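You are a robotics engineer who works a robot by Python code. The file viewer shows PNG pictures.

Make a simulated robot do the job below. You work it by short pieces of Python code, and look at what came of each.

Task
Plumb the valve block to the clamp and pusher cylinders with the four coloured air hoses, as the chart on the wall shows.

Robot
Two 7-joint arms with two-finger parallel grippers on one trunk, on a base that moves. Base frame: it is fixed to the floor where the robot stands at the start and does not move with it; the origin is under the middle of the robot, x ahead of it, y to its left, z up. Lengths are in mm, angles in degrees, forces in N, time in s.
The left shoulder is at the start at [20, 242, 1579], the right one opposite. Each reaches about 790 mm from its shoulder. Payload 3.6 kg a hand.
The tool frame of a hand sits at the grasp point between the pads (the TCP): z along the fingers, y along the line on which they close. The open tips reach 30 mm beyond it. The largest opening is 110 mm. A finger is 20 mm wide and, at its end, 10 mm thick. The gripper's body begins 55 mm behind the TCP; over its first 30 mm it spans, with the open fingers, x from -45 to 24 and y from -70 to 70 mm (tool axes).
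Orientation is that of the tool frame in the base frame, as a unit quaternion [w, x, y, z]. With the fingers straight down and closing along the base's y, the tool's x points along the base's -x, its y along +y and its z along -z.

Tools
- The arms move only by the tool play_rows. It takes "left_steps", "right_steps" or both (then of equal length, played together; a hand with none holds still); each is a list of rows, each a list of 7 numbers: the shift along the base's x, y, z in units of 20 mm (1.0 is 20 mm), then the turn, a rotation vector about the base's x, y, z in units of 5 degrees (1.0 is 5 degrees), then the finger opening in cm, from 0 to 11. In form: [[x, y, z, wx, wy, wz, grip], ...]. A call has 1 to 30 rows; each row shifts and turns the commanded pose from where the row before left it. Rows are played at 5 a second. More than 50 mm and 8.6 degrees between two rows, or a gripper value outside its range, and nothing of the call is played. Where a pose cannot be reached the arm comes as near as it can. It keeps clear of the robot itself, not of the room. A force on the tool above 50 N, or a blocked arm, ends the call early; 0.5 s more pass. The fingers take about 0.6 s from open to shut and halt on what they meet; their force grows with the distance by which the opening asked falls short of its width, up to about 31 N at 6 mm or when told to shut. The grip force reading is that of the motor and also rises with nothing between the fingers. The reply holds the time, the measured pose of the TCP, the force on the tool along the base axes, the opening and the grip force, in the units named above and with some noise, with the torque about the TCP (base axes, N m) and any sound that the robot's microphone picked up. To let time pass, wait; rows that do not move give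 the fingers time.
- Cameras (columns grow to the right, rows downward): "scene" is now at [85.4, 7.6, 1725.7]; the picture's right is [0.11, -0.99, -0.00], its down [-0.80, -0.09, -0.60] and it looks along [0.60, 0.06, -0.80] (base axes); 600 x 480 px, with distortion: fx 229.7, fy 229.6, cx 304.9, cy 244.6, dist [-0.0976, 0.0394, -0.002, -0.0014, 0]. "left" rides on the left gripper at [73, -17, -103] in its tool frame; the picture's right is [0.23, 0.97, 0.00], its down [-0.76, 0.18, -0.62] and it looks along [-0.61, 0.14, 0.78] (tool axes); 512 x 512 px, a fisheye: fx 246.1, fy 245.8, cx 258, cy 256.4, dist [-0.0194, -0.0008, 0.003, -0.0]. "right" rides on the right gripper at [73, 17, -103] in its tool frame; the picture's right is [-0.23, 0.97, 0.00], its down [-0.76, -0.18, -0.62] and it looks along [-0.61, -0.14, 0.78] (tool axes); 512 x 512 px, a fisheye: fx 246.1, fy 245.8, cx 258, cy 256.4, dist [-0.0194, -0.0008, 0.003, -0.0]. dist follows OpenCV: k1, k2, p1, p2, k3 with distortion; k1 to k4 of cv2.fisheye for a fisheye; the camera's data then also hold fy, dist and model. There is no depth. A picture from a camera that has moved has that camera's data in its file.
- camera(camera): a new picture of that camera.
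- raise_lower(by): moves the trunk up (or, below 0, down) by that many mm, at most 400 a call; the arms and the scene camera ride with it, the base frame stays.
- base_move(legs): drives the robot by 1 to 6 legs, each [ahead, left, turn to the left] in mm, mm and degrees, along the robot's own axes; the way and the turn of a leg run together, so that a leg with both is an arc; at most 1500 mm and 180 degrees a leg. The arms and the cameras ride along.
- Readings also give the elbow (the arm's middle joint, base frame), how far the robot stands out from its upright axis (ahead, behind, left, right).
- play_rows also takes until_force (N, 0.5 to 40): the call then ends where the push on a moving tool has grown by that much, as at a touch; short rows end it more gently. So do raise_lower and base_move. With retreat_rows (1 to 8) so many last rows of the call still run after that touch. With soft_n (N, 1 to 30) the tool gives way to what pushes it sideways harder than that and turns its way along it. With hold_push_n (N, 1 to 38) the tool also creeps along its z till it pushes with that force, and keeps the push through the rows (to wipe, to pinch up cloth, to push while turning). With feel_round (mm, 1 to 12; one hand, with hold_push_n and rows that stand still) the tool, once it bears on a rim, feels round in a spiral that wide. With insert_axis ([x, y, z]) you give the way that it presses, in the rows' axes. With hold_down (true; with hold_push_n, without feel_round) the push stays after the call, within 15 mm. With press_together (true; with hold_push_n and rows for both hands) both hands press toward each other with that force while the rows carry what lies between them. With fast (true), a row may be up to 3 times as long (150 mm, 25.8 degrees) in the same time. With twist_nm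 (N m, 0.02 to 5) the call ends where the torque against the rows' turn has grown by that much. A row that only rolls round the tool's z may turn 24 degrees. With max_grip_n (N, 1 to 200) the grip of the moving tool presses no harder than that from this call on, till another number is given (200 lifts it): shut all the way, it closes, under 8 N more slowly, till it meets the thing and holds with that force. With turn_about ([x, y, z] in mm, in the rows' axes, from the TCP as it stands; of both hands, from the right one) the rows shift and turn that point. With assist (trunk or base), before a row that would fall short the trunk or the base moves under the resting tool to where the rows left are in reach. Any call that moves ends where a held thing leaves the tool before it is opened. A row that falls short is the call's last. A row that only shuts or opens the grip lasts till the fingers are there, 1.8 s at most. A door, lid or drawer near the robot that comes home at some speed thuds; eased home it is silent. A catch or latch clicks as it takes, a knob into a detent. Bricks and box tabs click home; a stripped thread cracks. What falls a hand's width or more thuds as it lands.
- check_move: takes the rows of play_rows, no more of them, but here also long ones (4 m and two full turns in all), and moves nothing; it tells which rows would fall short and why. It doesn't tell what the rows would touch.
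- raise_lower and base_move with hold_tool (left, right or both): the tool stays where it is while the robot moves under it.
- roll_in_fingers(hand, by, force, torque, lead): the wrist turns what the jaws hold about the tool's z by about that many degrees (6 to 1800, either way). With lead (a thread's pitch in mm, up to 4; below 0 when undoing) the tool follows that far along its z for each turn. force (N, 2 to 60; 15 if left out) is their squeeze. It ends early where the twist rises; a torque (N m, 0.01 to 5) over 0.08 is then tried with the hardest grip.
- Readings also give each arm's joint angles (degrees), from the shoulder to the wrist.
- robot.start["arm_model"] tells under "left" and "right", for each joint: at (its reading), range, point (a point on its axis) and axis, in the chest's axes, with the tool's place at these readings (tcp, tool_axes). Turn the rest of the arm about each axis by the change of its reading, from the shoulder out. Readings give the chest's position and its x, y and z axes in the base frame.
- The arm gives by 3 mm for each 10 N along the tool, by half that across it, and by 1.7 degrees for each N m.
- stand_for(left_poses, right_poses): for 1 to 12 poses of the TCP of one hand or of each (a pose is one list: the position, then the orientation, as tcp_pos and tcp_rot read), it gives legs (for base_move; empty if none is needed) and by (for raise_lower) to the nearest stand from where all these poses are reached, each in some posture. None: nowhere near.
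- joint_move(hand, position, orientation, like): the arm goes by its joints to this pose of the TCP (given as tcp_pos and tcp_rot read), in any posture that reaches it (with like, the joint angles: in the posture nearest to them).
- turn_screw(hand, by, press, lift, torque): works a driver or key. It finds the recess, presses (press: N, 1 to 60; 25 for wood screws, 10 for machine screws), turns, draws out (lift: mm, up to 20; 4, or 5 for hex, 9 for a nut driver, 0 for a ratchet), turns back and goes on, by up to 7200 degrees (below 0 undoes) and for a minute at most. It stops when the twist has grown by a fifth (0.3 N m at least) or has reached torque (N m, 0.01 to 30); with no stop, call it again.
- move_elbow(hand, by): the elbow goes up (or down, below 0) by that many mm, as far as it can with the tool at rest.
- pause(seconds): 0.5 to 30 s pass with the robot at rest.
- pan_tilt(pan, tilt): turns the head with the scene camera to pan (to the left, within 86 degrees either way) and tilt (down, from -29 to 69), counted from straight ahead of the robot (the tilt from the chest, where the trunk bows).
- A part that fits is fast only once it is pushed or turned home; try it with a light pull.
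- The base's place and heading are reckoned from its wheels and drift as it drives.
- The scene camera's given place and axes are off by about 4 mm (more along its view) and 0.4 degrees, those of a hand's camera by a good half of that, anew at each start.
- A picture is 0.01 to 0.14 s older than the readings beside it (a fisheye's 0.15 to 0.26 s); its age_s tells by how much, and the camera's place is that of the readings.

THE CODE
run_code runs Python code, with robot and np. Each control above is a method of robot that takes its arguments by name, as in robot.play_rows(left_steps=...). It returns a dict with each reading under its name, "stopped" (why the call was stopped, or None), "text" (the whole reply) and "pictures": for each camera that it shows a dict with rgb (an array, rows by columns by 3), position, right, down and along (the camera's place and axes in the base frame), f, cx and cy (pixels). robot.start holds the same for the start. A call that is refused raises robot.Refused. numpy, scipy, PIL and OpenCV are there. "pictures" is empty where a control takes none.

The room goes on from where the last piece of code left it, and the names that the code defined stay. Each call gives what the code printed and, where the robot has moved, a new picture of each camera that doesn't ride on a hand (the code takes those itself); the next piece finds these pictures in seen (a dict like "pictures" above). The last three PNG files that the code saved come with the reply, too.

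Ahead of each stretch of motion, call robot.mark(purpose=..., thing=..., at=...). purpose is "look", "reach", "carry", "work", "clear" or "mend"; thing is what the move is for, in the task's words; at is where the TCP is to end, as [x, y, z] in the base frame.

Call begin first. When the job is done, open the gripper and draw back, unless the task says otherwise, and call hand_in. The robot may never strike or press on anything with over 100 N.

Request:
begin()

```text
The code runs in /workdir/runs/start0.
time: 0.0
left_tcp_pos: [403.7, 250.0, 1163.6]
left_tcp_rot: [0.0, 0.0, 1.0, 0.0]
left_force: [0.4, -0.3, 0.6]
left_ft_torque: [-0.01, -0.02, -0.02]
left_grip_width: 110.0
left_grip_force: 0.1
left_joint angles: [14.2, -6.5, 7.9, 96.5, 46.2, -141.3, 45.8]
left_elbow: [125.4, 211.8, 1283.6]
right_tcp_pos: [392.2, -512.3, 1200.0]
right_tcp_rot: [0.0, 0.0, 1.0, -0.001]
right_force: [0.4, -0.5, 0.0]
right_ft_torque: [0.02, -0.01, 0.0]
right_grip_width: 110.0
right_grip_force: 0.1
right_joint angles: [31.9, 66.8, -45.6, 80.5, 98.9, -90.6, 34.2]
right_elbow: [113.0, -521.2, 1468.6]
trunk travel left (down, up): [-692.0, 71.0]
robot x, y, heading: [-1.5, -2.1, -0.2]
stands out: [462.0, 317.0, 320.0, 591.0]
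chest position: [1.2, 0.2, 1578.1]
chest axes: [[1.0, 0.0, -0.0017], [0.0, 1.0, 0.0002], [0.0017, -0.0002, 1.0]]
head pan, tilt: [6.1, 53.2]
at 0 s; pictures: scene
```

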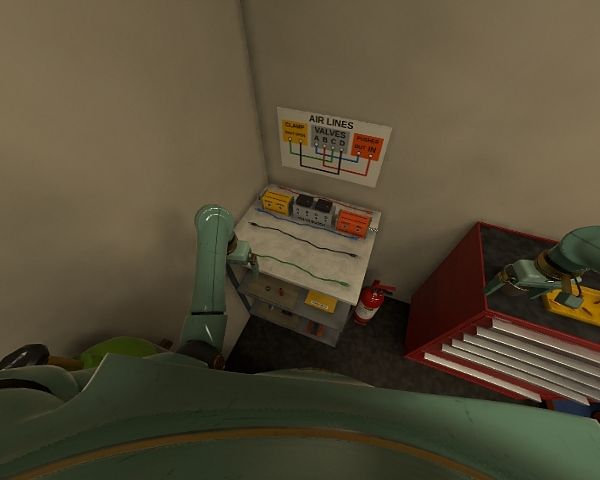

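```python
from PIL import Image
import cv2, json
print(robot.start.keys())
print(robot.start['arm_model'])
p=robot.start['pictures']['scene']
print({k:v for k,v in p.items() if k!='rgb'})
def crop(p,x0,y0,x1,y1,s,name):
    im=Image.fromarray(p['rgb'] if isinstance(p,dict) else p).crop((x0,y0,x1,y1))
    im=im.resize((int((x1-x0)*s),int((y1-y0)*s)),Image.BICUBIC); im.save(name)
crop(p,210,90,410,350,5,'a.png')
l=robot.camera(camera='left'); r=robot.camera(camera='right')
print(l['text'])
Image.fromarray(l['pictures']['left']['rgb']).save('l.png')
Image.fromarray(r['pictures']['right']['rgb']).save('r.png')
print({k:v for k,v in l['pictures']['left'].items() if k!='rgb'})
```

```text
dict_keys(['stopped', 'text', 'time', 'left_tcp_pos', 'left_tcp_rot', 'left_force', 'left_ft_torque', 'left_grip_width', 'left_grip_force', 'left_joint angles', 'left_elbow', 'right_tcp_pos', 'right_tcp_rot', 'right_force', 'right_ft_torque', 'right_grip_width', 'right_grip_force', 'right_joint angles', 'right_elbow', 'trunk travel left (down, up)', 'robot x, y, heading', 'stands out', 'chest position', 'chest axes', 'head pan, tilt', 'pictures', 'arm_model'])
{'left': {'at': [14.24, -6.49, 7.9, 96.48, 46.23, -141.25, 45.83], 'range': [[-66.0, 170.0], [-23.0, 147.0], [-147.0, 147.0], [2.0, 144.0], [-164.0, 164.0], [-164.0, 164.0], [-172.0, 172.0]], 'point': [[19.5, 173.9, 0.2], [19.5, 242.0, 0.2], [42.4, 231.4, -89.9], [124.0, 210.7, -293.6], [220.0, 221.5, -289.7], [402.1, 250.6, -223.9], [402.2, 250.6, -278.9]], 'axis': [[0.0, -1.0, 0.0002], [0.9692, 0.0, 0.2463], [-0.2448, 0.1131, 0.963], [0.1056, -0.9842, 0.1425], [-0.9301, -0.1484, -0.3361], [-0.622, -0.6031, 0.4993], [-0.0016, 0.0003, 1.0]], 'slides': [False, False, False, False, False, False, False], 'tcp': [402.4, 250.5, -413.9], 'tool_axes':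 [[-1.0, 0.0, -0.0016], [0.0001, 1.0, -0.0003], [0.0016, -0.0003, -1.0]]}, 'right': {'at': [31.9, 66.85, -45.63, 80.5, 98.91, -90.61, 34.25], 'range': [[-66.0, 170.0], [-23.0, 147.0], [-147.0, 147.0], [2.0, 144.0], [-164.0, 164.0], [-164.0, 164.0], [-172.0, 172.0]], 'point': [[19.5, -173.4, 0.3], [19.5, -241.4, 0.3], [39.0, -327.5, -30.9], [111.8, -520.1, -109.3], [202.0, -536.4, -140.1], [390.5, -511.8, -187.3], [390.5, -511.8, -242.3]], 'axis': [[0.0, -1.0, 0.0002], [-0.8488, -0.0001, -0.5287], [0.2079, -0.9195, -0.3336], [0.2668, -0.2748, 0.9237], [0.9625, 0.1254, -0.2407], [0.4881, -0.7159, -0.4992], [0.0016, -0.0003, -1.0]], 'slides': [False, False, False, False, False, False, False], 'tcp': [390.8, -511.9, -377.3], 'tool_axes': [[-1.0, 0.0, -0.0016], [0.0, 1.0, -0.0003], [0.0016, -0.0003, -1.0]]}}
{'position': array([  85.4,    7.6, 1725.7]), 'right': array([ 1.063e-01, -9.943e-01, -2.000e-04]), 'down': array([-0.7965, -0.085 , -0.5987]), 'along': array([ 0.5953,  0.0638, -0.801 ]), 'f': 229.7, 'cx': 304.9, 'cy': 244.6, 'fy': 229.6, 'dist': array([-0.0976,  0.0394, -0.002 , -0.0014,  0.    ]), 'model': 'radial', 'age_s': 0.044}
taken
{'position': array([ 328.9,  234.4, 1265.5]), 'right': array([-2.271e-01,  9.739e-01,  7.000e-04]), 'down': array([0.7617, 0.1771, 0.6231]), 'along': array([ 0.6067,  0.1421, -0.7821]), 'f': 246.1, 'cx': 258.0, 'cy': 256.4, 'fy': 245.8, 'dist': array([-0.0194, -0.0008,  0.003 , -0.    ]), 'model': 'fisheye', 'age_s': 0.23}
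at 0 s; pictures: a.png, l.png, r.png
```

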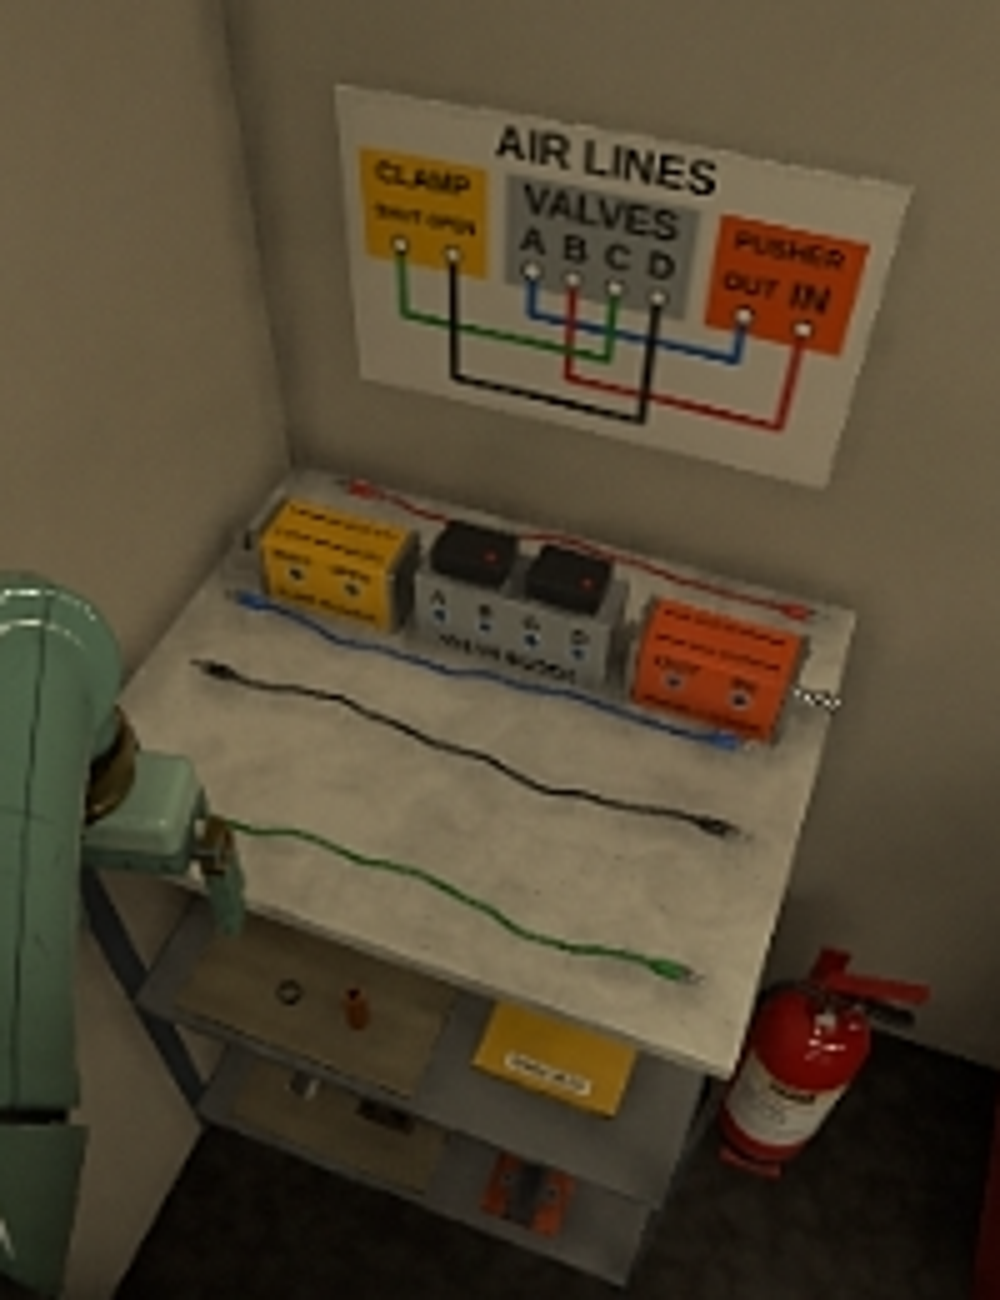

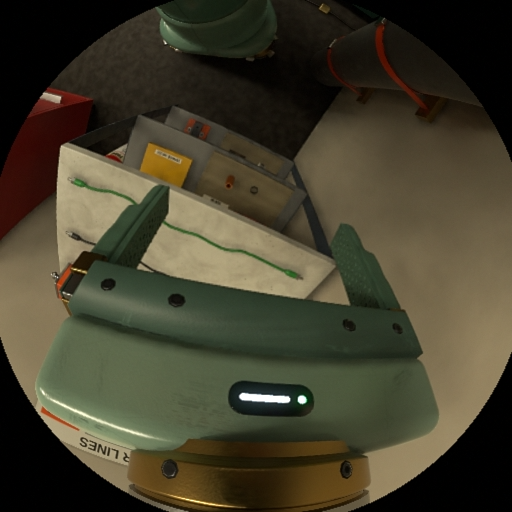

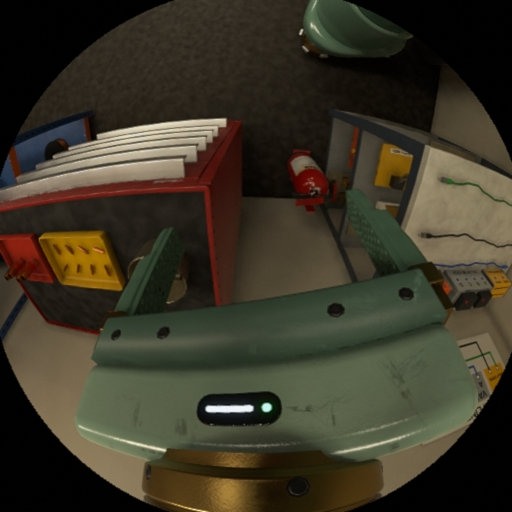

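```python
from scipy.spatial.transform import Rotation as Rot
np.set_printoptions(precision=1,suppress=True,linewidth=150)
def Kof(p): return np.array([[p['f'],0,p['cx']],[0,p['fy'],p['cy']],[0,0,1.]])
def ray(p,u,v):
    pt=np.array([[[u,v]]],float)
    if p['model']=='fisheye':
        x=(u-p['cx'])/p['f'];y=(v-p['cy'])/p['fy'];td=np.hypot(x,y);th=td;k=p['dist']
        for _ in range(30): th=td/(1+k[0]*th**2+k[1]*th**4+k[2]*th**6+k[3]*th**8)
        d=np.array([x/max(td,1e-9)*np.sin(th),y/max(td,1e-9)*np.sin(th),np.cos(th)])
    else:
        n=cv2.undistortPointsIter(pt,Kof(p),np.array(p['dist']),None,None,(3,100,1e-10))[0,0]; d=np.array([n[0],n[1],1])
    w=d[0]*p['right']+d[1]*p['down']+d[2]*p['along']
    return np.array(p['position'],float),w/np.linalg.norm(w)
def proj(p,X):
    X=np.atleast_2d(np.array(X,float))-p['position']
    c=np.stack([X@p['right'],X@p['down'],X@p['along']],1)
    k=p['dist']
    if p['model']=='fisheye':
        r=np.hypot(c[:,0],c[:,1]);th=np.arctan2(r,c[:,2]);td=th*(1+k[0]*th**2+k[1]*th**4+k[2]*th**6+k[3]*th**8)
        x=c[:,0]/np.maximum(r,1e-9)*td;y=c[:,1]/np.maximum(r,1e-9)*td
    else:
        a=c[:,0]/c[:,2];b=c[:,1]/c[:,2];r2=a*a+b*b;s=1+k[0]*r2+k[1]*r2**2+k[4]*r2**3
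        x=a*s+2*k[2]*a*b+k[3]*(r2+2*a*a);y=b*s+k[2]*(r2+2*b*b)+2*k[3]*a*b
    return np.stack([p['f']*x+p['cx'],p['fy']*y+p['cy']],1)
def tri(*obs):
    A=np.zeros((3,3));b=np.zeros(3);R=[]
    for p,u,v in obs:
        o,d=ray(p,u,v);M=np.eye(3)-np.outer(d,d);A+=M;b+=M@o;R.append((o,M))
    X=np.linalg.solve(A,b)
    return X,[round(float(np.linalg.norm(M@(X-o))),1) for o,M in R]
def onz(p,u,v,z):
    o,d=ray(p,u,v);return o+d*(z-o[2])/d[2]
def onplane(p,u,v,P0,n):
    o,d=ray(p,u,v);return o+d*((np.array(P0)-o)@n)/(d@n)
def gcrop(p,x0,y0,x1,y1,s,name,step=10,gain=1.0,pts=None):
    a=np.clip(p['rgb'].astype(float)*gain,0,255).astype(np.uint8)
    M=np.array([[s,0,-x0*s],[0,s,-y0*s]],float)  # pixel centre (u,v) -> ((u-x0)*s,(v-y0)*s)
    im=cv2.warpAffine(a,M,(int((x1-x0)*s),int((y1-y0)*s)),flags=cv2.INTER_CUBIC)
    for x in range((x0//step+1)*step,x1,step):
        cv2.line(im,(int((x-x0)*s),0),(int((x-x0)*s),8),(255,255,0),1);cv2.putText(im,str(x),(int((x-x0)*s)-12,20),0,0.35,(255,255,0),1)
    for y in range((y0//step+1)*step,y1,step):
        cv2.line(im,(0,int((y-y0)*s)),(8,int((y-y0)*s)),(255,255,0),1);cv2.putText(im,str(y),(10,int((y-y0)*s)+4),0,0.35,(255,255,0),1)
    if pts is not None:
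        for u,v in proj(p,pts): cv2.drawMarker(im,(int(round((u-x0)*s)),int(round((v-y0)*s))),(255,0,255),cv2.MARKER_CROSS,9,1)
    Image.fromarray(im).save(name)
S0=p;L0=l['pictures']['left'];R0=r['pictures']['right']
gcrop(S0,230,170,400,320,7,'a.png',gain=1.5)
gcrop(L0,40,130,350,320,4,'l.png')
gcrop(R0,400,130,512,330,6,'r.png')
```

```text
at 0 s; pictures: a.png, l.png, r.png
```

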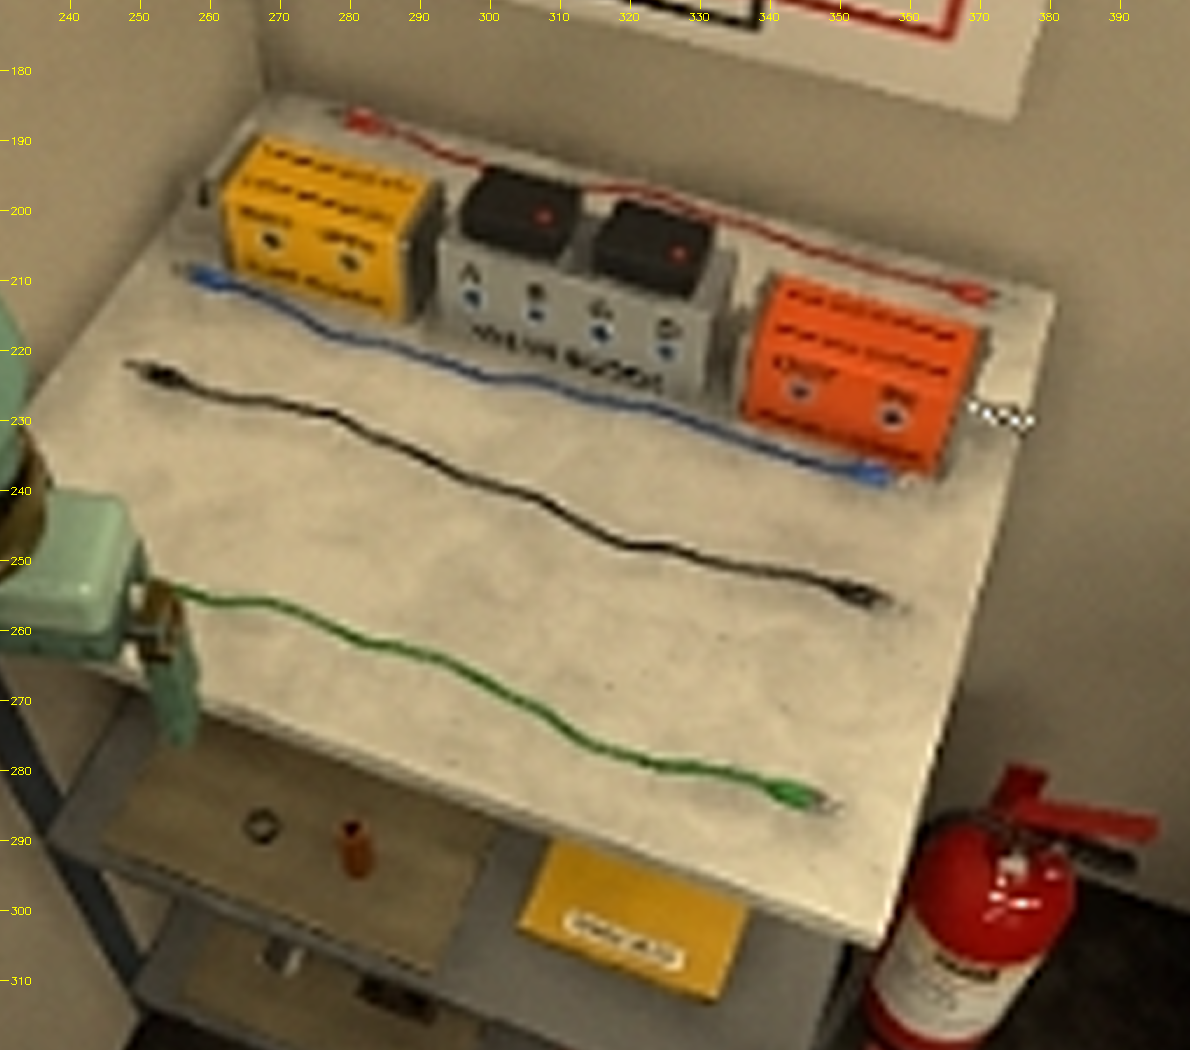

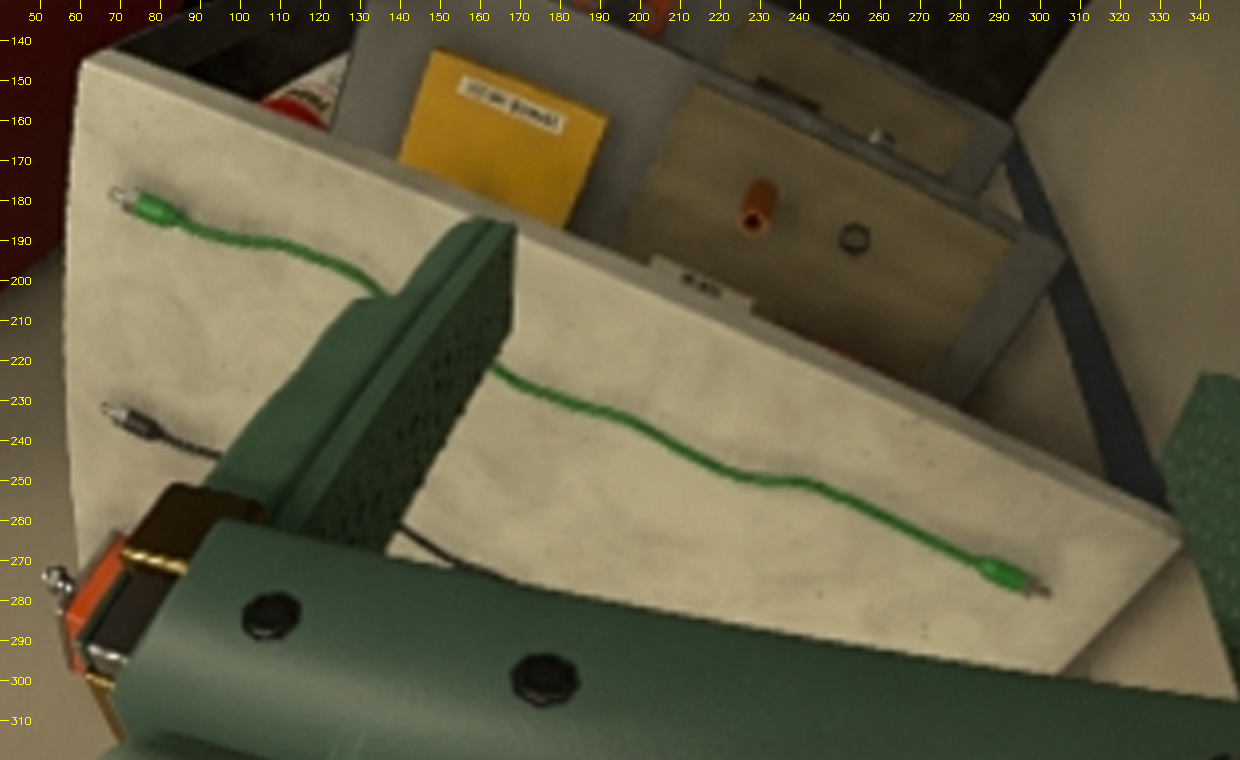

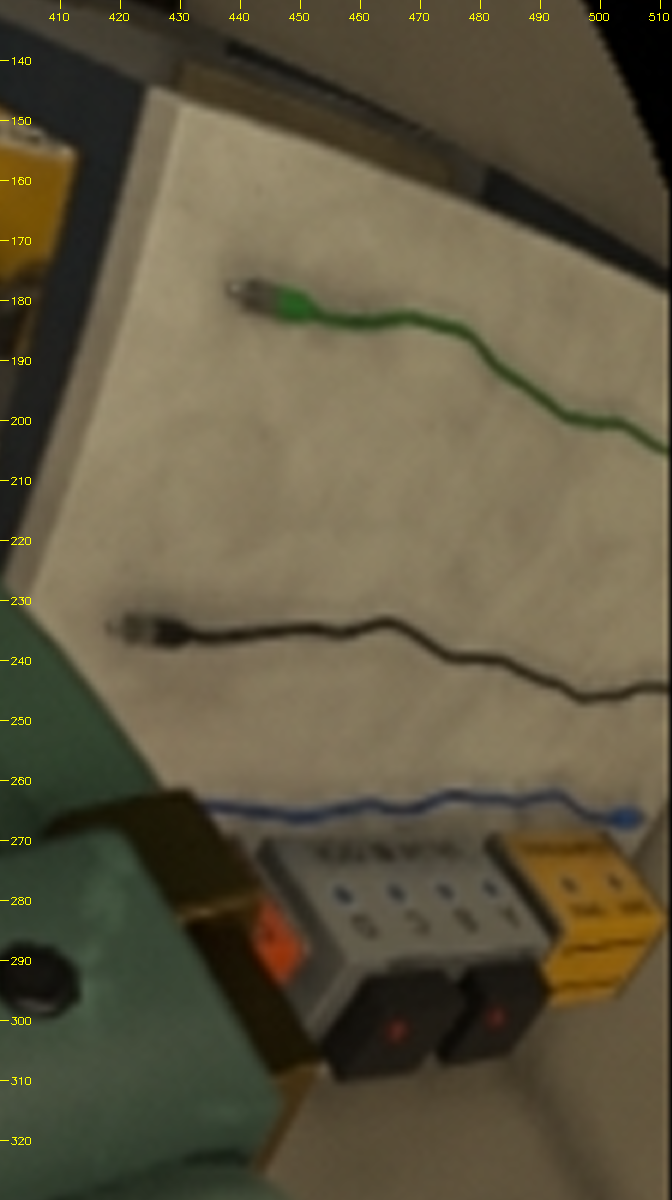

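```python
def s(x,y): return (S0,230+x/7,170+y/7)
def ll(x,y): return (L0,40+x/4,130+y/4)
def rr(x,y): return (R0,400+x/6,130+y/6)
print('corner FR',tri(s(882,935),ll(82,64),rr(182,102)))
print('green R',tri(s(792,793),ll(156,210),rr(292,304)))
print('black R',tri(s(858,594),ll(144,426),rr(170,632)))
for n,a,b in [('A',(473,297),(490,888)),('B',(537,314),(445,891)),('C',(600,332),(398,893)),('D',(667,351),(344,895)),('SHUT',(272,240),(615,882)),('OPEN',(350,261),(569,885)),('led1',(544,216),(496,1016)),('led2',(679,253),(397,1030)),('blueL',(208,277),(625,818))]:
    print(n,tri(s(*a),rr(*b)))
```

```text
corner FR (array([ 458.6, -154.8,  856.3]), [3.4, 3.4, 2.3])
green R (array([537.1, -99.5, 867.9]), [4.8, 5.6, 3.2])
black R (array([ 684.5, -140. ,  868.1]), [5.5, 6.8, 4.2])
A (array([875.8, 128.9, 917.7]), [1.8, 1.8])
B (array([863.7,  82.6, 918.1]), [1.8, 1.8])
C (array([851.1,  37.8, 918.5]), [1.7, 1.7])
D (array([838.3,  -9. , 918.6]), [1.7, 1.7])
SHUT (array([916.4, 280.7, 918.8]), [2.2, 2.2])
OPEN (array([901.3, 220.8, 918.2]), [2.2, 2.2])
led1 (array([884.1,  80.4, 991. ]), [1.7, 1.7])
led2 (array([858.8, -10.8, 991.3]), [1.3, 1.3])
blueL (array([916. , 334.8, 876. ]), [2.6, 2.6])
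at 0 s; pictures: none, as the robot has not moved
```

```python
for n,a in [('FR',s(882,935)),('BR',s(1056,292)),('BL',s(276,92)),('FL',ll(1183,543)),('greenL',ll(1003,574)),('greenLtip',ll(1049,592)),('greenR',s(792,793)),('greenRtip',s(840,806)),('blackL',s(165,377)),('blackR',s(858,594)),('blueL',s(208,277)),('blueR',s(872,474)),('redL',s(364,123)),('redR',s(970,293)),('pusher bl',s(742,420)),('pusher br',s(935,478)),('clamp bl',s(232,274)),('clamp br',s(395,322))]:
    print(n,onz(*a,860),onz(*a,868))
for n,(u,v) in dict(cart=(404,357),cart2=(411,305),wallL=(250,318),wallL2=(225,362),wallB=(390,297),ext=(360,322),green=(130,340)).items(): print(n,onz(S0,u,v,0))
print('cart top',tri((S0,478,223),(R0,220,330)),tri((S0,488,312),(R0,207,187)))
def topview(p,z,x0,x1,y0,y1,res,name,gain=1.5):
    xs=np.arange(x1,x0,-res);ys=np.arange(y1,y0,-res)
    X,Y=np.meshgrid(xs,ys,indexing='ij');P=np.stack([X.ravel(),Y.ravel(),np.full(X.size,z)],1)
    uv=proj(p,P).astype(np.float32).reshape(*X.shape,2)
    im=cv2.remap(np.clip(p['rgb']*gain,0,255).astype(np.uint8),uv[...,0],uv[...,1],cv2.INTER_CUBIC)
    st=200 if res>1.5 else 50
    for x in range(int(x0//st+1)*st,int(x1),st): cv2.putText(im,'-'*1+' %d'%x,(0,int((x1-x)/res)+3),0,0.35,(255,255,0),1)
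    for y in range(int(y0//st+1)*st,int(y1),st): cv2.putText(im,'|%d'%y,(int((y1-y)/res)-1,10),0,0.35,(255,255,0),1)
    Image.fromarray(im).save(name)
topview(S0,0,-300,1500,-1200,1000,2.5,'a.png',2.5)
topview(L0,0,-800,1500,-1200,1200,2.5,'l.png',2.5)
topview(S0,866,400,1150,-350,550,0.9,'r.png')
```

```text
FR [ 458.  -157.5  860. ] [ 454.6 -156.   868. ]
BR [ 989.7 -304.   860. ] [ 981.4 -301.1  868. ]
BL [1159.3  334.2  860. ] [1149.4  331.2  868. ]
FL [630.  485.1 860. ] [624.1 480.2 868. ]
greenL [674.7 391.  860. ] [667.9 387.9 868. ]
greenLtip [682.3 421.7 860. ] [675.4 418.  868. ]
greenR [ 543.8 -104.9  860. ] [ 539.5 -103.9  868. ]
greenRtip [ 537.9 -133.8  860. ] [ 533.7 -132.5  868. ]
blackL [831.6 349.2 860. ] [824.7 346.  868. ]
blackR [ 693.5 -146.6  860. ] [ 687.9 -145.2  868. ]
blueL [935.3 341.1 860. ] [927.4 338.1 868. ]
blueR [ 795.5 -158.   860. ] [ 789.  -156.5  868. ]
redL [1126.4  252.9  860. ] [1116.8  250.6  868. ]
redR [ 980.9 -237.4  860. ] [ 972.6 -235.2  868. ]
pusher bl [834.9 -67.  860. ] [827.9 -66.3 868. ]
pusher br [ 796.7 -201.7  860. ] [ 790.1 -199.8  868. ]
clamp bl [940.3 323.5 860. ] [932.4 320.6 868. ]
clamp br [903.1 191.7 860. ] [895.6 190.  868. ]
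cart [ 453.6 -658.3    0. ]
cart2 [ 855.1 -766.6    0. ]
wallL [623.7 488.3   0. ]
wallL2 [293.  588.3   0. ]
wallB [ 910.4 -601.6    0. ]
ext [ 681.1 -349.9    0. ]
green [ 342.7 1344.9   -0. ]
cart top (array([ 881.2, -744.6,  918.7]), [21.6, 21.6]) (array([ 419.7, -593.5,  987.5]), [8.2, 8.2])
at 0 s; pictures: a.png, l.png, r.png
```

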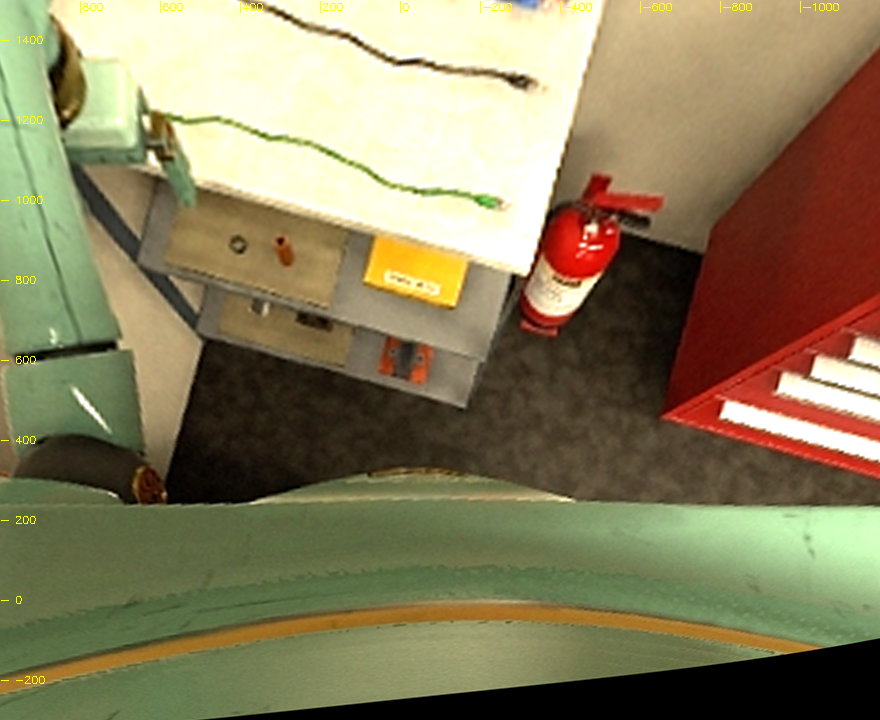

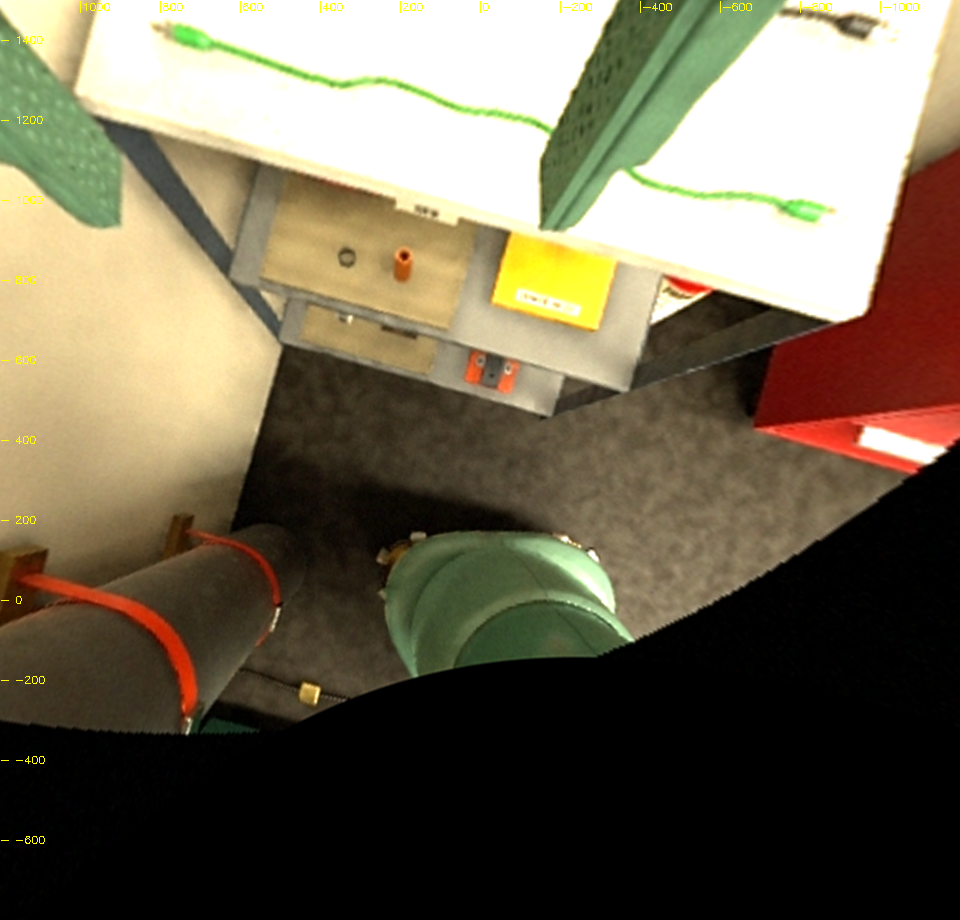

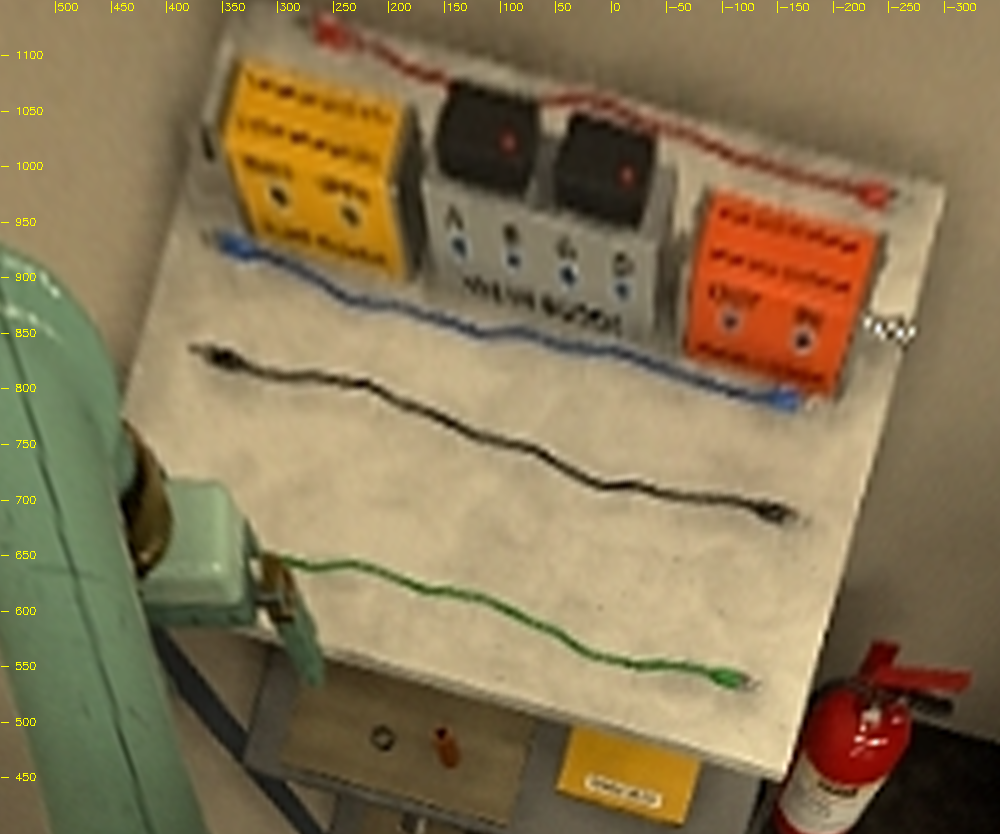

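```python
TH=np.radians(-15.0);O=np.array([458.,-157,0])
def setframe(th):
    global TH,U,V,Z,RB
    TH=th;U=np.array([np.cos(TH),np.sin(TH),0]);V=np.array([-np.sin(TH),np.cos(TH),0]);Z=np.array([0,0,1.]);RB=np.stack([U,V,Z],1)
setframe(TH)
def B(u,v=None,z=None):
    a=np.array(u if v is None else [u,v,z],float);return O+a@RB.T
def toB(X): return (np.array(X,float)-O)@RB
D0=Rot.from_quat([0,1,0,0])
def ori(yaw,tilt,roll=0):
    # yaw: plug tip direction in bench frame; tilt: fingers lean toward the tip; roll about the plug axis
    return Rot.from_euler('z',np.degrees(TH)+yaw,degrees=True)*Rot.from_euler('x',roll,degrees=True)*Rot.from_euler('y',-tilt,degrees=True)*D0
def q(R): x=R.as_quat();return [float(x[3]),float(x[0]),float(x[1]),float(x[2])]
def RQ(w): return Rot.from_quat([w[1],w[2],w[3],w[0]])
def pose(P,R): return [float(a) for a in P]+q(R)
def gp(u,v,z,yaw,tilt,roll=0):
    R=ori(yaw,tilt,roll);return pose(B(u,v,z)-R.apply([0,0,22]),R)
print(toB([0,0,0]))
Lp=[gp(325,600,868,90,20),gp(225,581,868,90,20),gp(63,581,868,90,20),gp(300,541,918,0,20),gp(300,336,918,0,20)]
Rp=[gp(320,86,868,-90,20),gp(225,71,868,-90,20),gp(63,71,868,-90,20),gp(300,84,918,0,20),gp(300,290,918,0,20)]
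rl=[gp(530,564,868,90,20,-25)];rr_=[gp(517,58,868,-90,20,25)]
print(ori(90,20,-25).apply([0,0,1])@RB,ori(-90,20,25).apply([0,0,1])@RB)
for n,kw in dict(both=dict(left_poses=Lp,right_poses=Rp),bothred=dict(left_poses=Lp+rl,right_poses=Rp+rr_),red=dict(left_poses=rl,right_poses=rr_),redL=dict(left_poses=rl),redR=dict(right_poses=rr_),leftall=dict(left_poses=Lp+Rp),leftallred=dict(left_poses=Lp+Rp+rl+rr_)).items():
    try:
        a=robot.stand_for(**kw);print(n,a['text'])
    except Exception as e: print(n,e)
```

```text
[-483.    33.1    0. ]
[ 0.4  0.3 -0.9] [ 0.4 -0.3 -0.9]
both legs: [[225.0, 75.0, 0.0]]
by: -500.0
bothred legs: None
by: None
red legs: None
by: None
redL legs: [[225.0, 150.0, 0.0], [0.0, 0.0, -60.0]]
by: -600.0
redR legs: [[225.0, 75.0, 0.0], [0.0, 0.0, 15.0]]
by: -600.0
leftall legs: [[150.0, 0.0, 0.0], [0.0, 0.0, -30.0]]
by: -600.0
leftallred legs: None
by: None
at 0 s; pictures: scene
```

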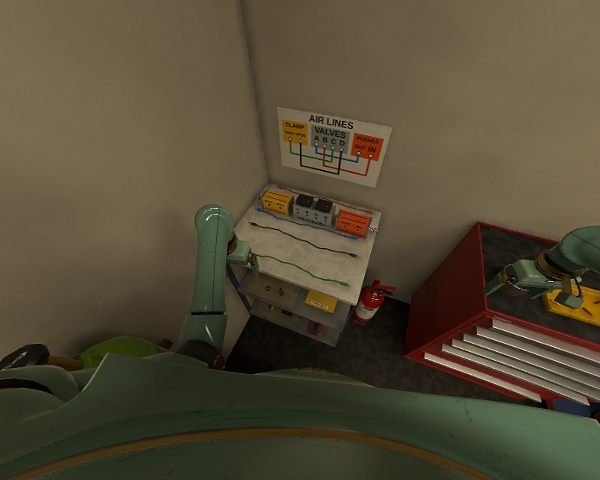

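```python
AM=robot.start['arm_model']
def fk(side,ang,chest=None):
    m=AM[side];R=np.eye(3);t=np.zeros(3);pts=[];axs=[]
    for i in range(7):
        p0=np.array(m['point'][i]);a=np.array(m['axis'][i]);a=a/np.linalg.norm(a)
        pts.append(R@p0+t);axs.append(R@a)
        Ri=Rot.from_rotvec(a*np.radians(ang[i]-m['at'][i])).as_matrix()
        t=t+R@(p0-Ri@p0);R=R@Ri
    P=R@np.array(m['tcp'])+t;T=R@np.array(m['tool_axes']).T
    pts=np.array(pts);axs=np.array(axs)
    if chest is not None:
        c,A=chest;P=c+A@P;T=A@T;pts=c+pts@A.T;axs=axs@A.T
    return P,T,pts,axs
print(fk('left',[0]*7));print(fk('right',[0]*7))
for x in (600,700,800,900,1000,1100):
    ps=pose([x,242,900],Rot.from_euler('y',-20,degrees=True)*D0)
    print(x,robot.stand_for(left_poses=[ps])['text'].replace('\n',' '))
    d=(np.array(ps[:3])-robot.start['left_tcp_pos'])/20
    print('   ',robot.check_move(left_steps=[[*d,0,-4,0,11]])['text'])
```

```text
(array([  19.8,  241.8, -789.8]), array([[-1.,  0.,  0.],
       [ 0.,  1., -0.],
       [-0., -0., -1.]]), array([[  19.5,  173.9,    0.2],
       [  19.5,  242. ,    0.2],
       [  19.5,  242. ,  -93.4],
       [  48.8,  242. , -311.8],
       [  19.7,  241.9, -404. ],
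       [  19.8,  241.9, -599.8],
       [  19.8,  241.9, -654.8]]), array([[ 0. , -1. ,  0. ],
       [ 1. , -0. ,  0. ],
       [-0. ,  0. ,  1. ],
       [-0. , -1. ,  0. ],
       [-0. ,  0. ,  1. ],
       [-0. , -0.9,  0.5],
       [-0. ,  0. ,  1. ]]))
(array([  19.6, -241.5, -789.8]), array([[-1.,  0.,  0.],
       [ 0.,  1., -0.],
       [-0., -0., -1.]]), array([[  19.5, -173.4,    0.3],
       [  19.5, -241.4,    0.3],
       [  19.6, -241.4,  -93.3],
       [  48.8, -241.4, -311.7],
       [  19.6, -241.5, -403.9],
       [  19.6, -241.5, -599.8],
       [  19.5, -241.4, -654.8]]), array([[ 0. , -1. ,  0. ],
       [-1. ,  0. , -0. ],
       [ 0. , -0. , -1. ],
       [-0. , -1. ,  0. ],
       [ 0. , -0. , -1. ],
       [ 0. , -0.9, -0.5],
       [ 0. , -0. , -1. ]]))
600 legs: [] by: -400.0
    left hand would fall short: row 1 (row 1: the arm is stretched; short by 130.0 mm and 8.0 degrees; the last pose is in reach with the trunk moved by -250.0 mm; with assist the robot looks for a place from which the rows are in reach)
700 legs: [[150.0, 0.0, 0.0]] by: -300.0
    left hand would fall short: row 1 (row 1: the arm is stretched; short by 211.0 mm and 11.0 degrees; the last pose is in reach with the trunk moved by -450.0 mm; with assist the robot looks for a place from which the rows are in reach)
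800 legs: [[150.0, 0.0, 0.0]] by: -500.0
    left hand would fall short: row 1 (row 1: the arm is stretched; short by 296.0 mm and 12.0 degrees; the last pose is in reach with the trunk moved by -550.0 mm; with assist the robot looks for a place from which the rows are in reach)
900 legs: [[225.0, 75.0, 0.0]] by: -600.0
    left hand would fall short: row 1 (row 1: the arm is stretched; short by 385.0 mm and 13.0 degrees; no clear posture reaches the last pose from here; it does with the base 300.0 mm ahead and 0.0 to the left and the trunk moved by -300.0; with assist the robot looks for a place from which the rows are in reach)
1000 legs: [[225.0, 75.0, 0.0], [0.0, 0.0, -30.0]] by: -600.0
    left hand would fall short: row 1 (row 1: the arm is stretched; short by 477.0 mm and 14.0 degrees; no clear posture reaches the last pose from here; it does with the base 450.0 mm ahead and 0.0 to the left and the trunk moved by -300.0; with assist the robot looks for a place from which the rows are in reach)
1100 legs: [[225.0, 75.0, 0.0], [0.0, 0.0, -30.0]] by: -600.0
    left hand would fall short: row 1 (row 1: the arm is stretched; short by 570.0 mm and 16.0 degrees; no clear posture reaches the last pose from here; it does with the base 600.0 mm ahead and 0.0 to the left and the trunk moved by -150.0; with assist the robot looks for a place from which the rows are in reach)
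at 0 s; pictures: scene
```

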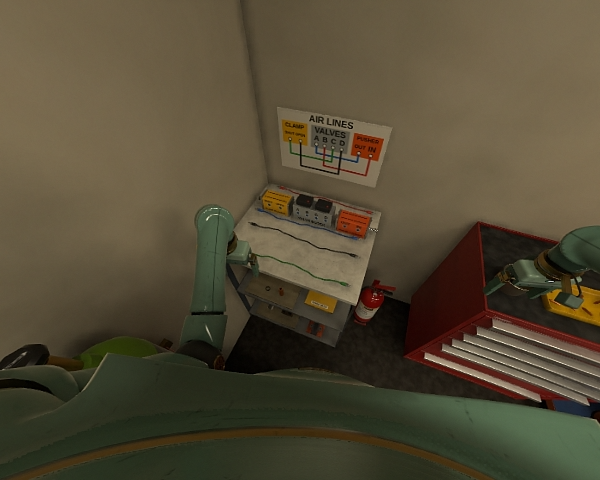

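```python
def shot(cam,n=4):
    ps=[robot.camera(camera=cam)['pictures'][cam] for _ in range(n)]
    p=dict(ps[-1]);p['rgb']=np.mean([a['rgb'].astype(float) for a in ps],0).round().astype(np.uint8)
    for k in('position','right','down','along'): p[k]=np.mean([a[k] for a in ps],0)
    return p
S0=shot('scene',8);R0=shot('right',8);L0=shot('left',8)
gcrop(S0,320,190,390,250,14,'a.png',gain=1.7,step=5)
gcrop(S0,245,175,315,230,14,'b.png',gain=1.7,step=5)
gcrop(R0,425,245,512,330,11,'r.png',gain=1.7,step=5)
```

```text
at 0 s; pictures: a.png, b.png, r.png
```

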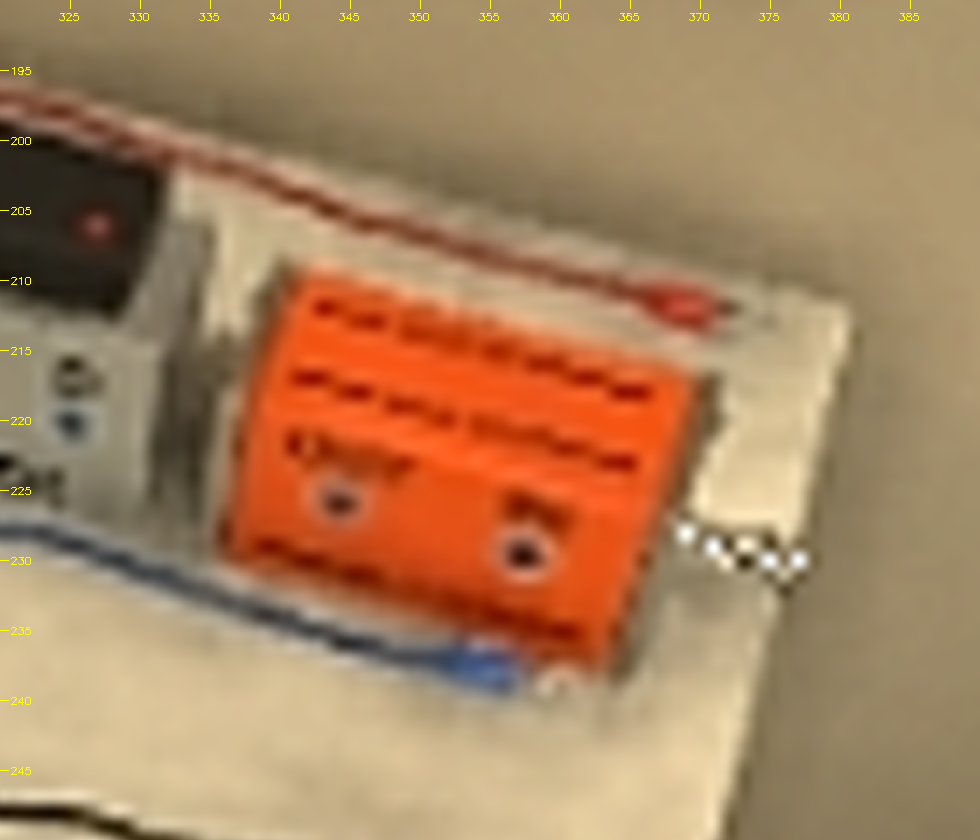

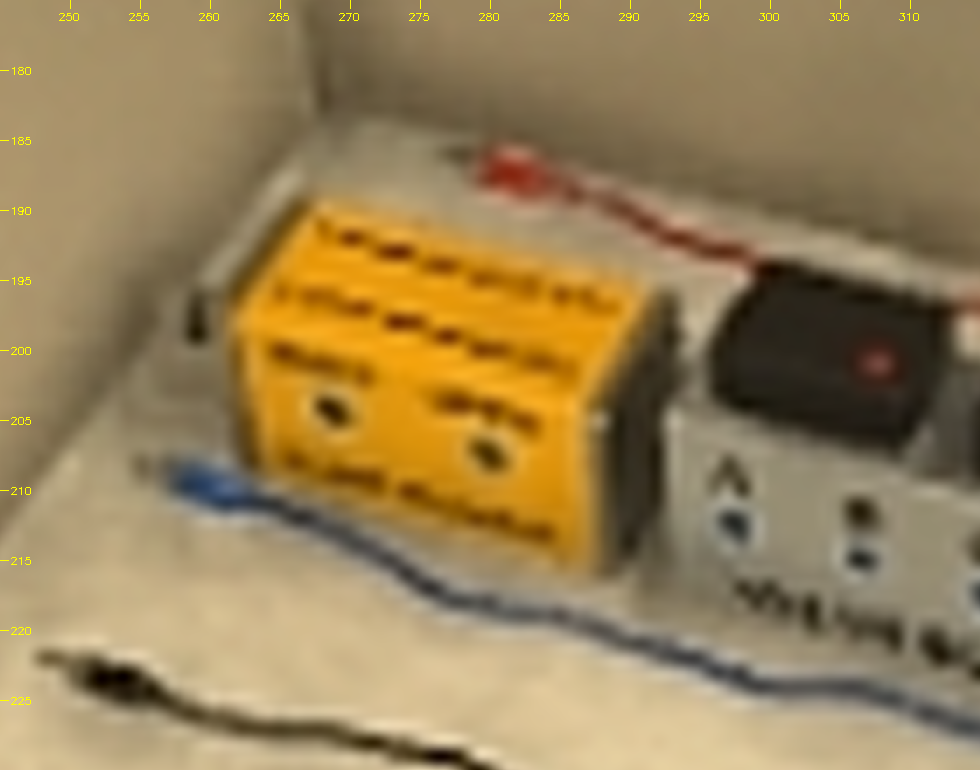

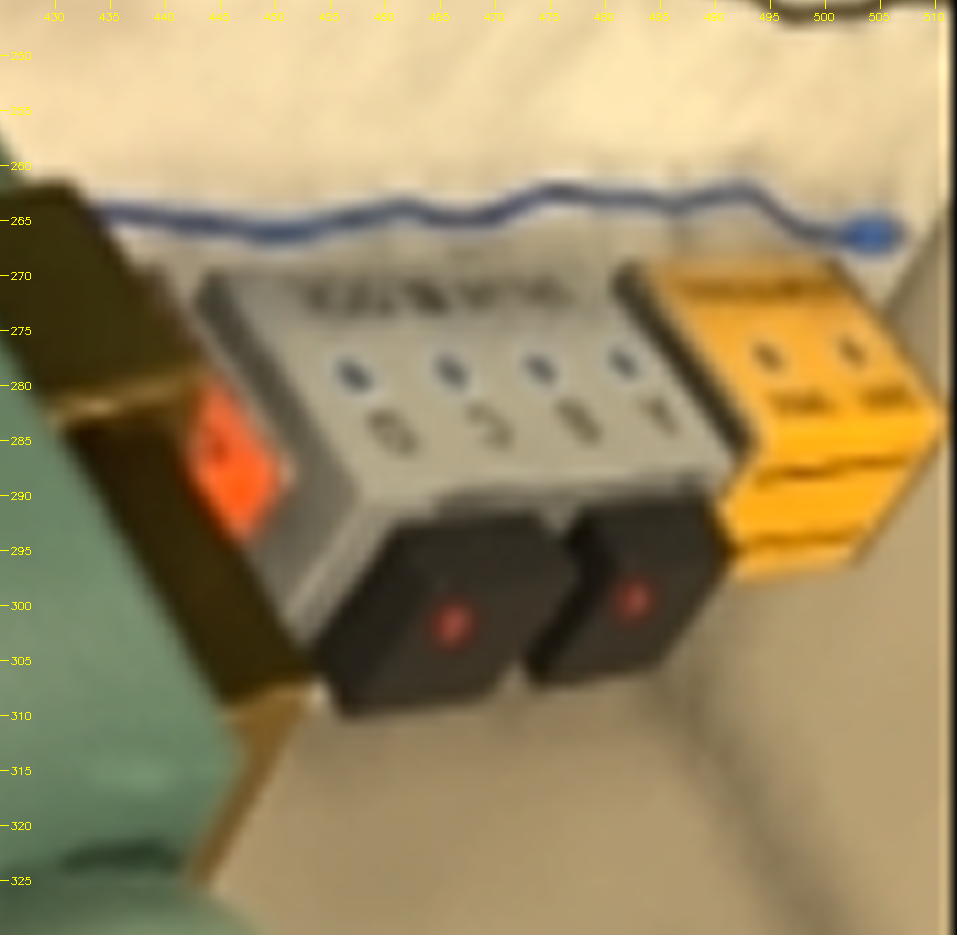

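```python
def sa(x,y): return (S0,320+x/14,190+y/14)
def sb(x,y): return (S0,245+x/14,175+y/14)
def r2(x,y): return (R0,425+x/11,245+y/11)
for n,a,b in [('clamp TFL',sb(230,315),r2(945,422)),('clamp TBL',sb(312,198),r2(857,562)),('clamp BFL',sb(255,470),r2(835,260)),('clamp BFR',sb(585,572),r2(655,262)),('clamp TFR',sb(585,405),r2(762,445)),('valve TFR',sa(162,345),r2(360,497)),('valve BFR',sa(145,520),r2(222,272)),('sol TBR',sa(172,170),r2(345,715))]:
    X,e=tri(a,b);print(n,toB(X),e)
```

```text
clamp TFL [331.8 579.4 951.4] [1.3, 1.3]
clamp TBL [394.  577.7 956.1] [1.9, 1.9]
clamp BFL [328.5 580.4 874.7] [3.2, 3.2]
clamp BFR [325.2 442.9 876.3] [1.6, 1.6]
clamp TFR [333.8 441.6 951.8] [1.4, 1.4]
valve TFR [334.9 216.  958.7] [2.5, 2.5]
valve BFR [328.9 212.6 878. ] [3.0, 3.0]
sol TBR [387.4 230.9 987.8] [1.3, 1.3]
at 0 s; pictures: none, as the robot has not moved
```

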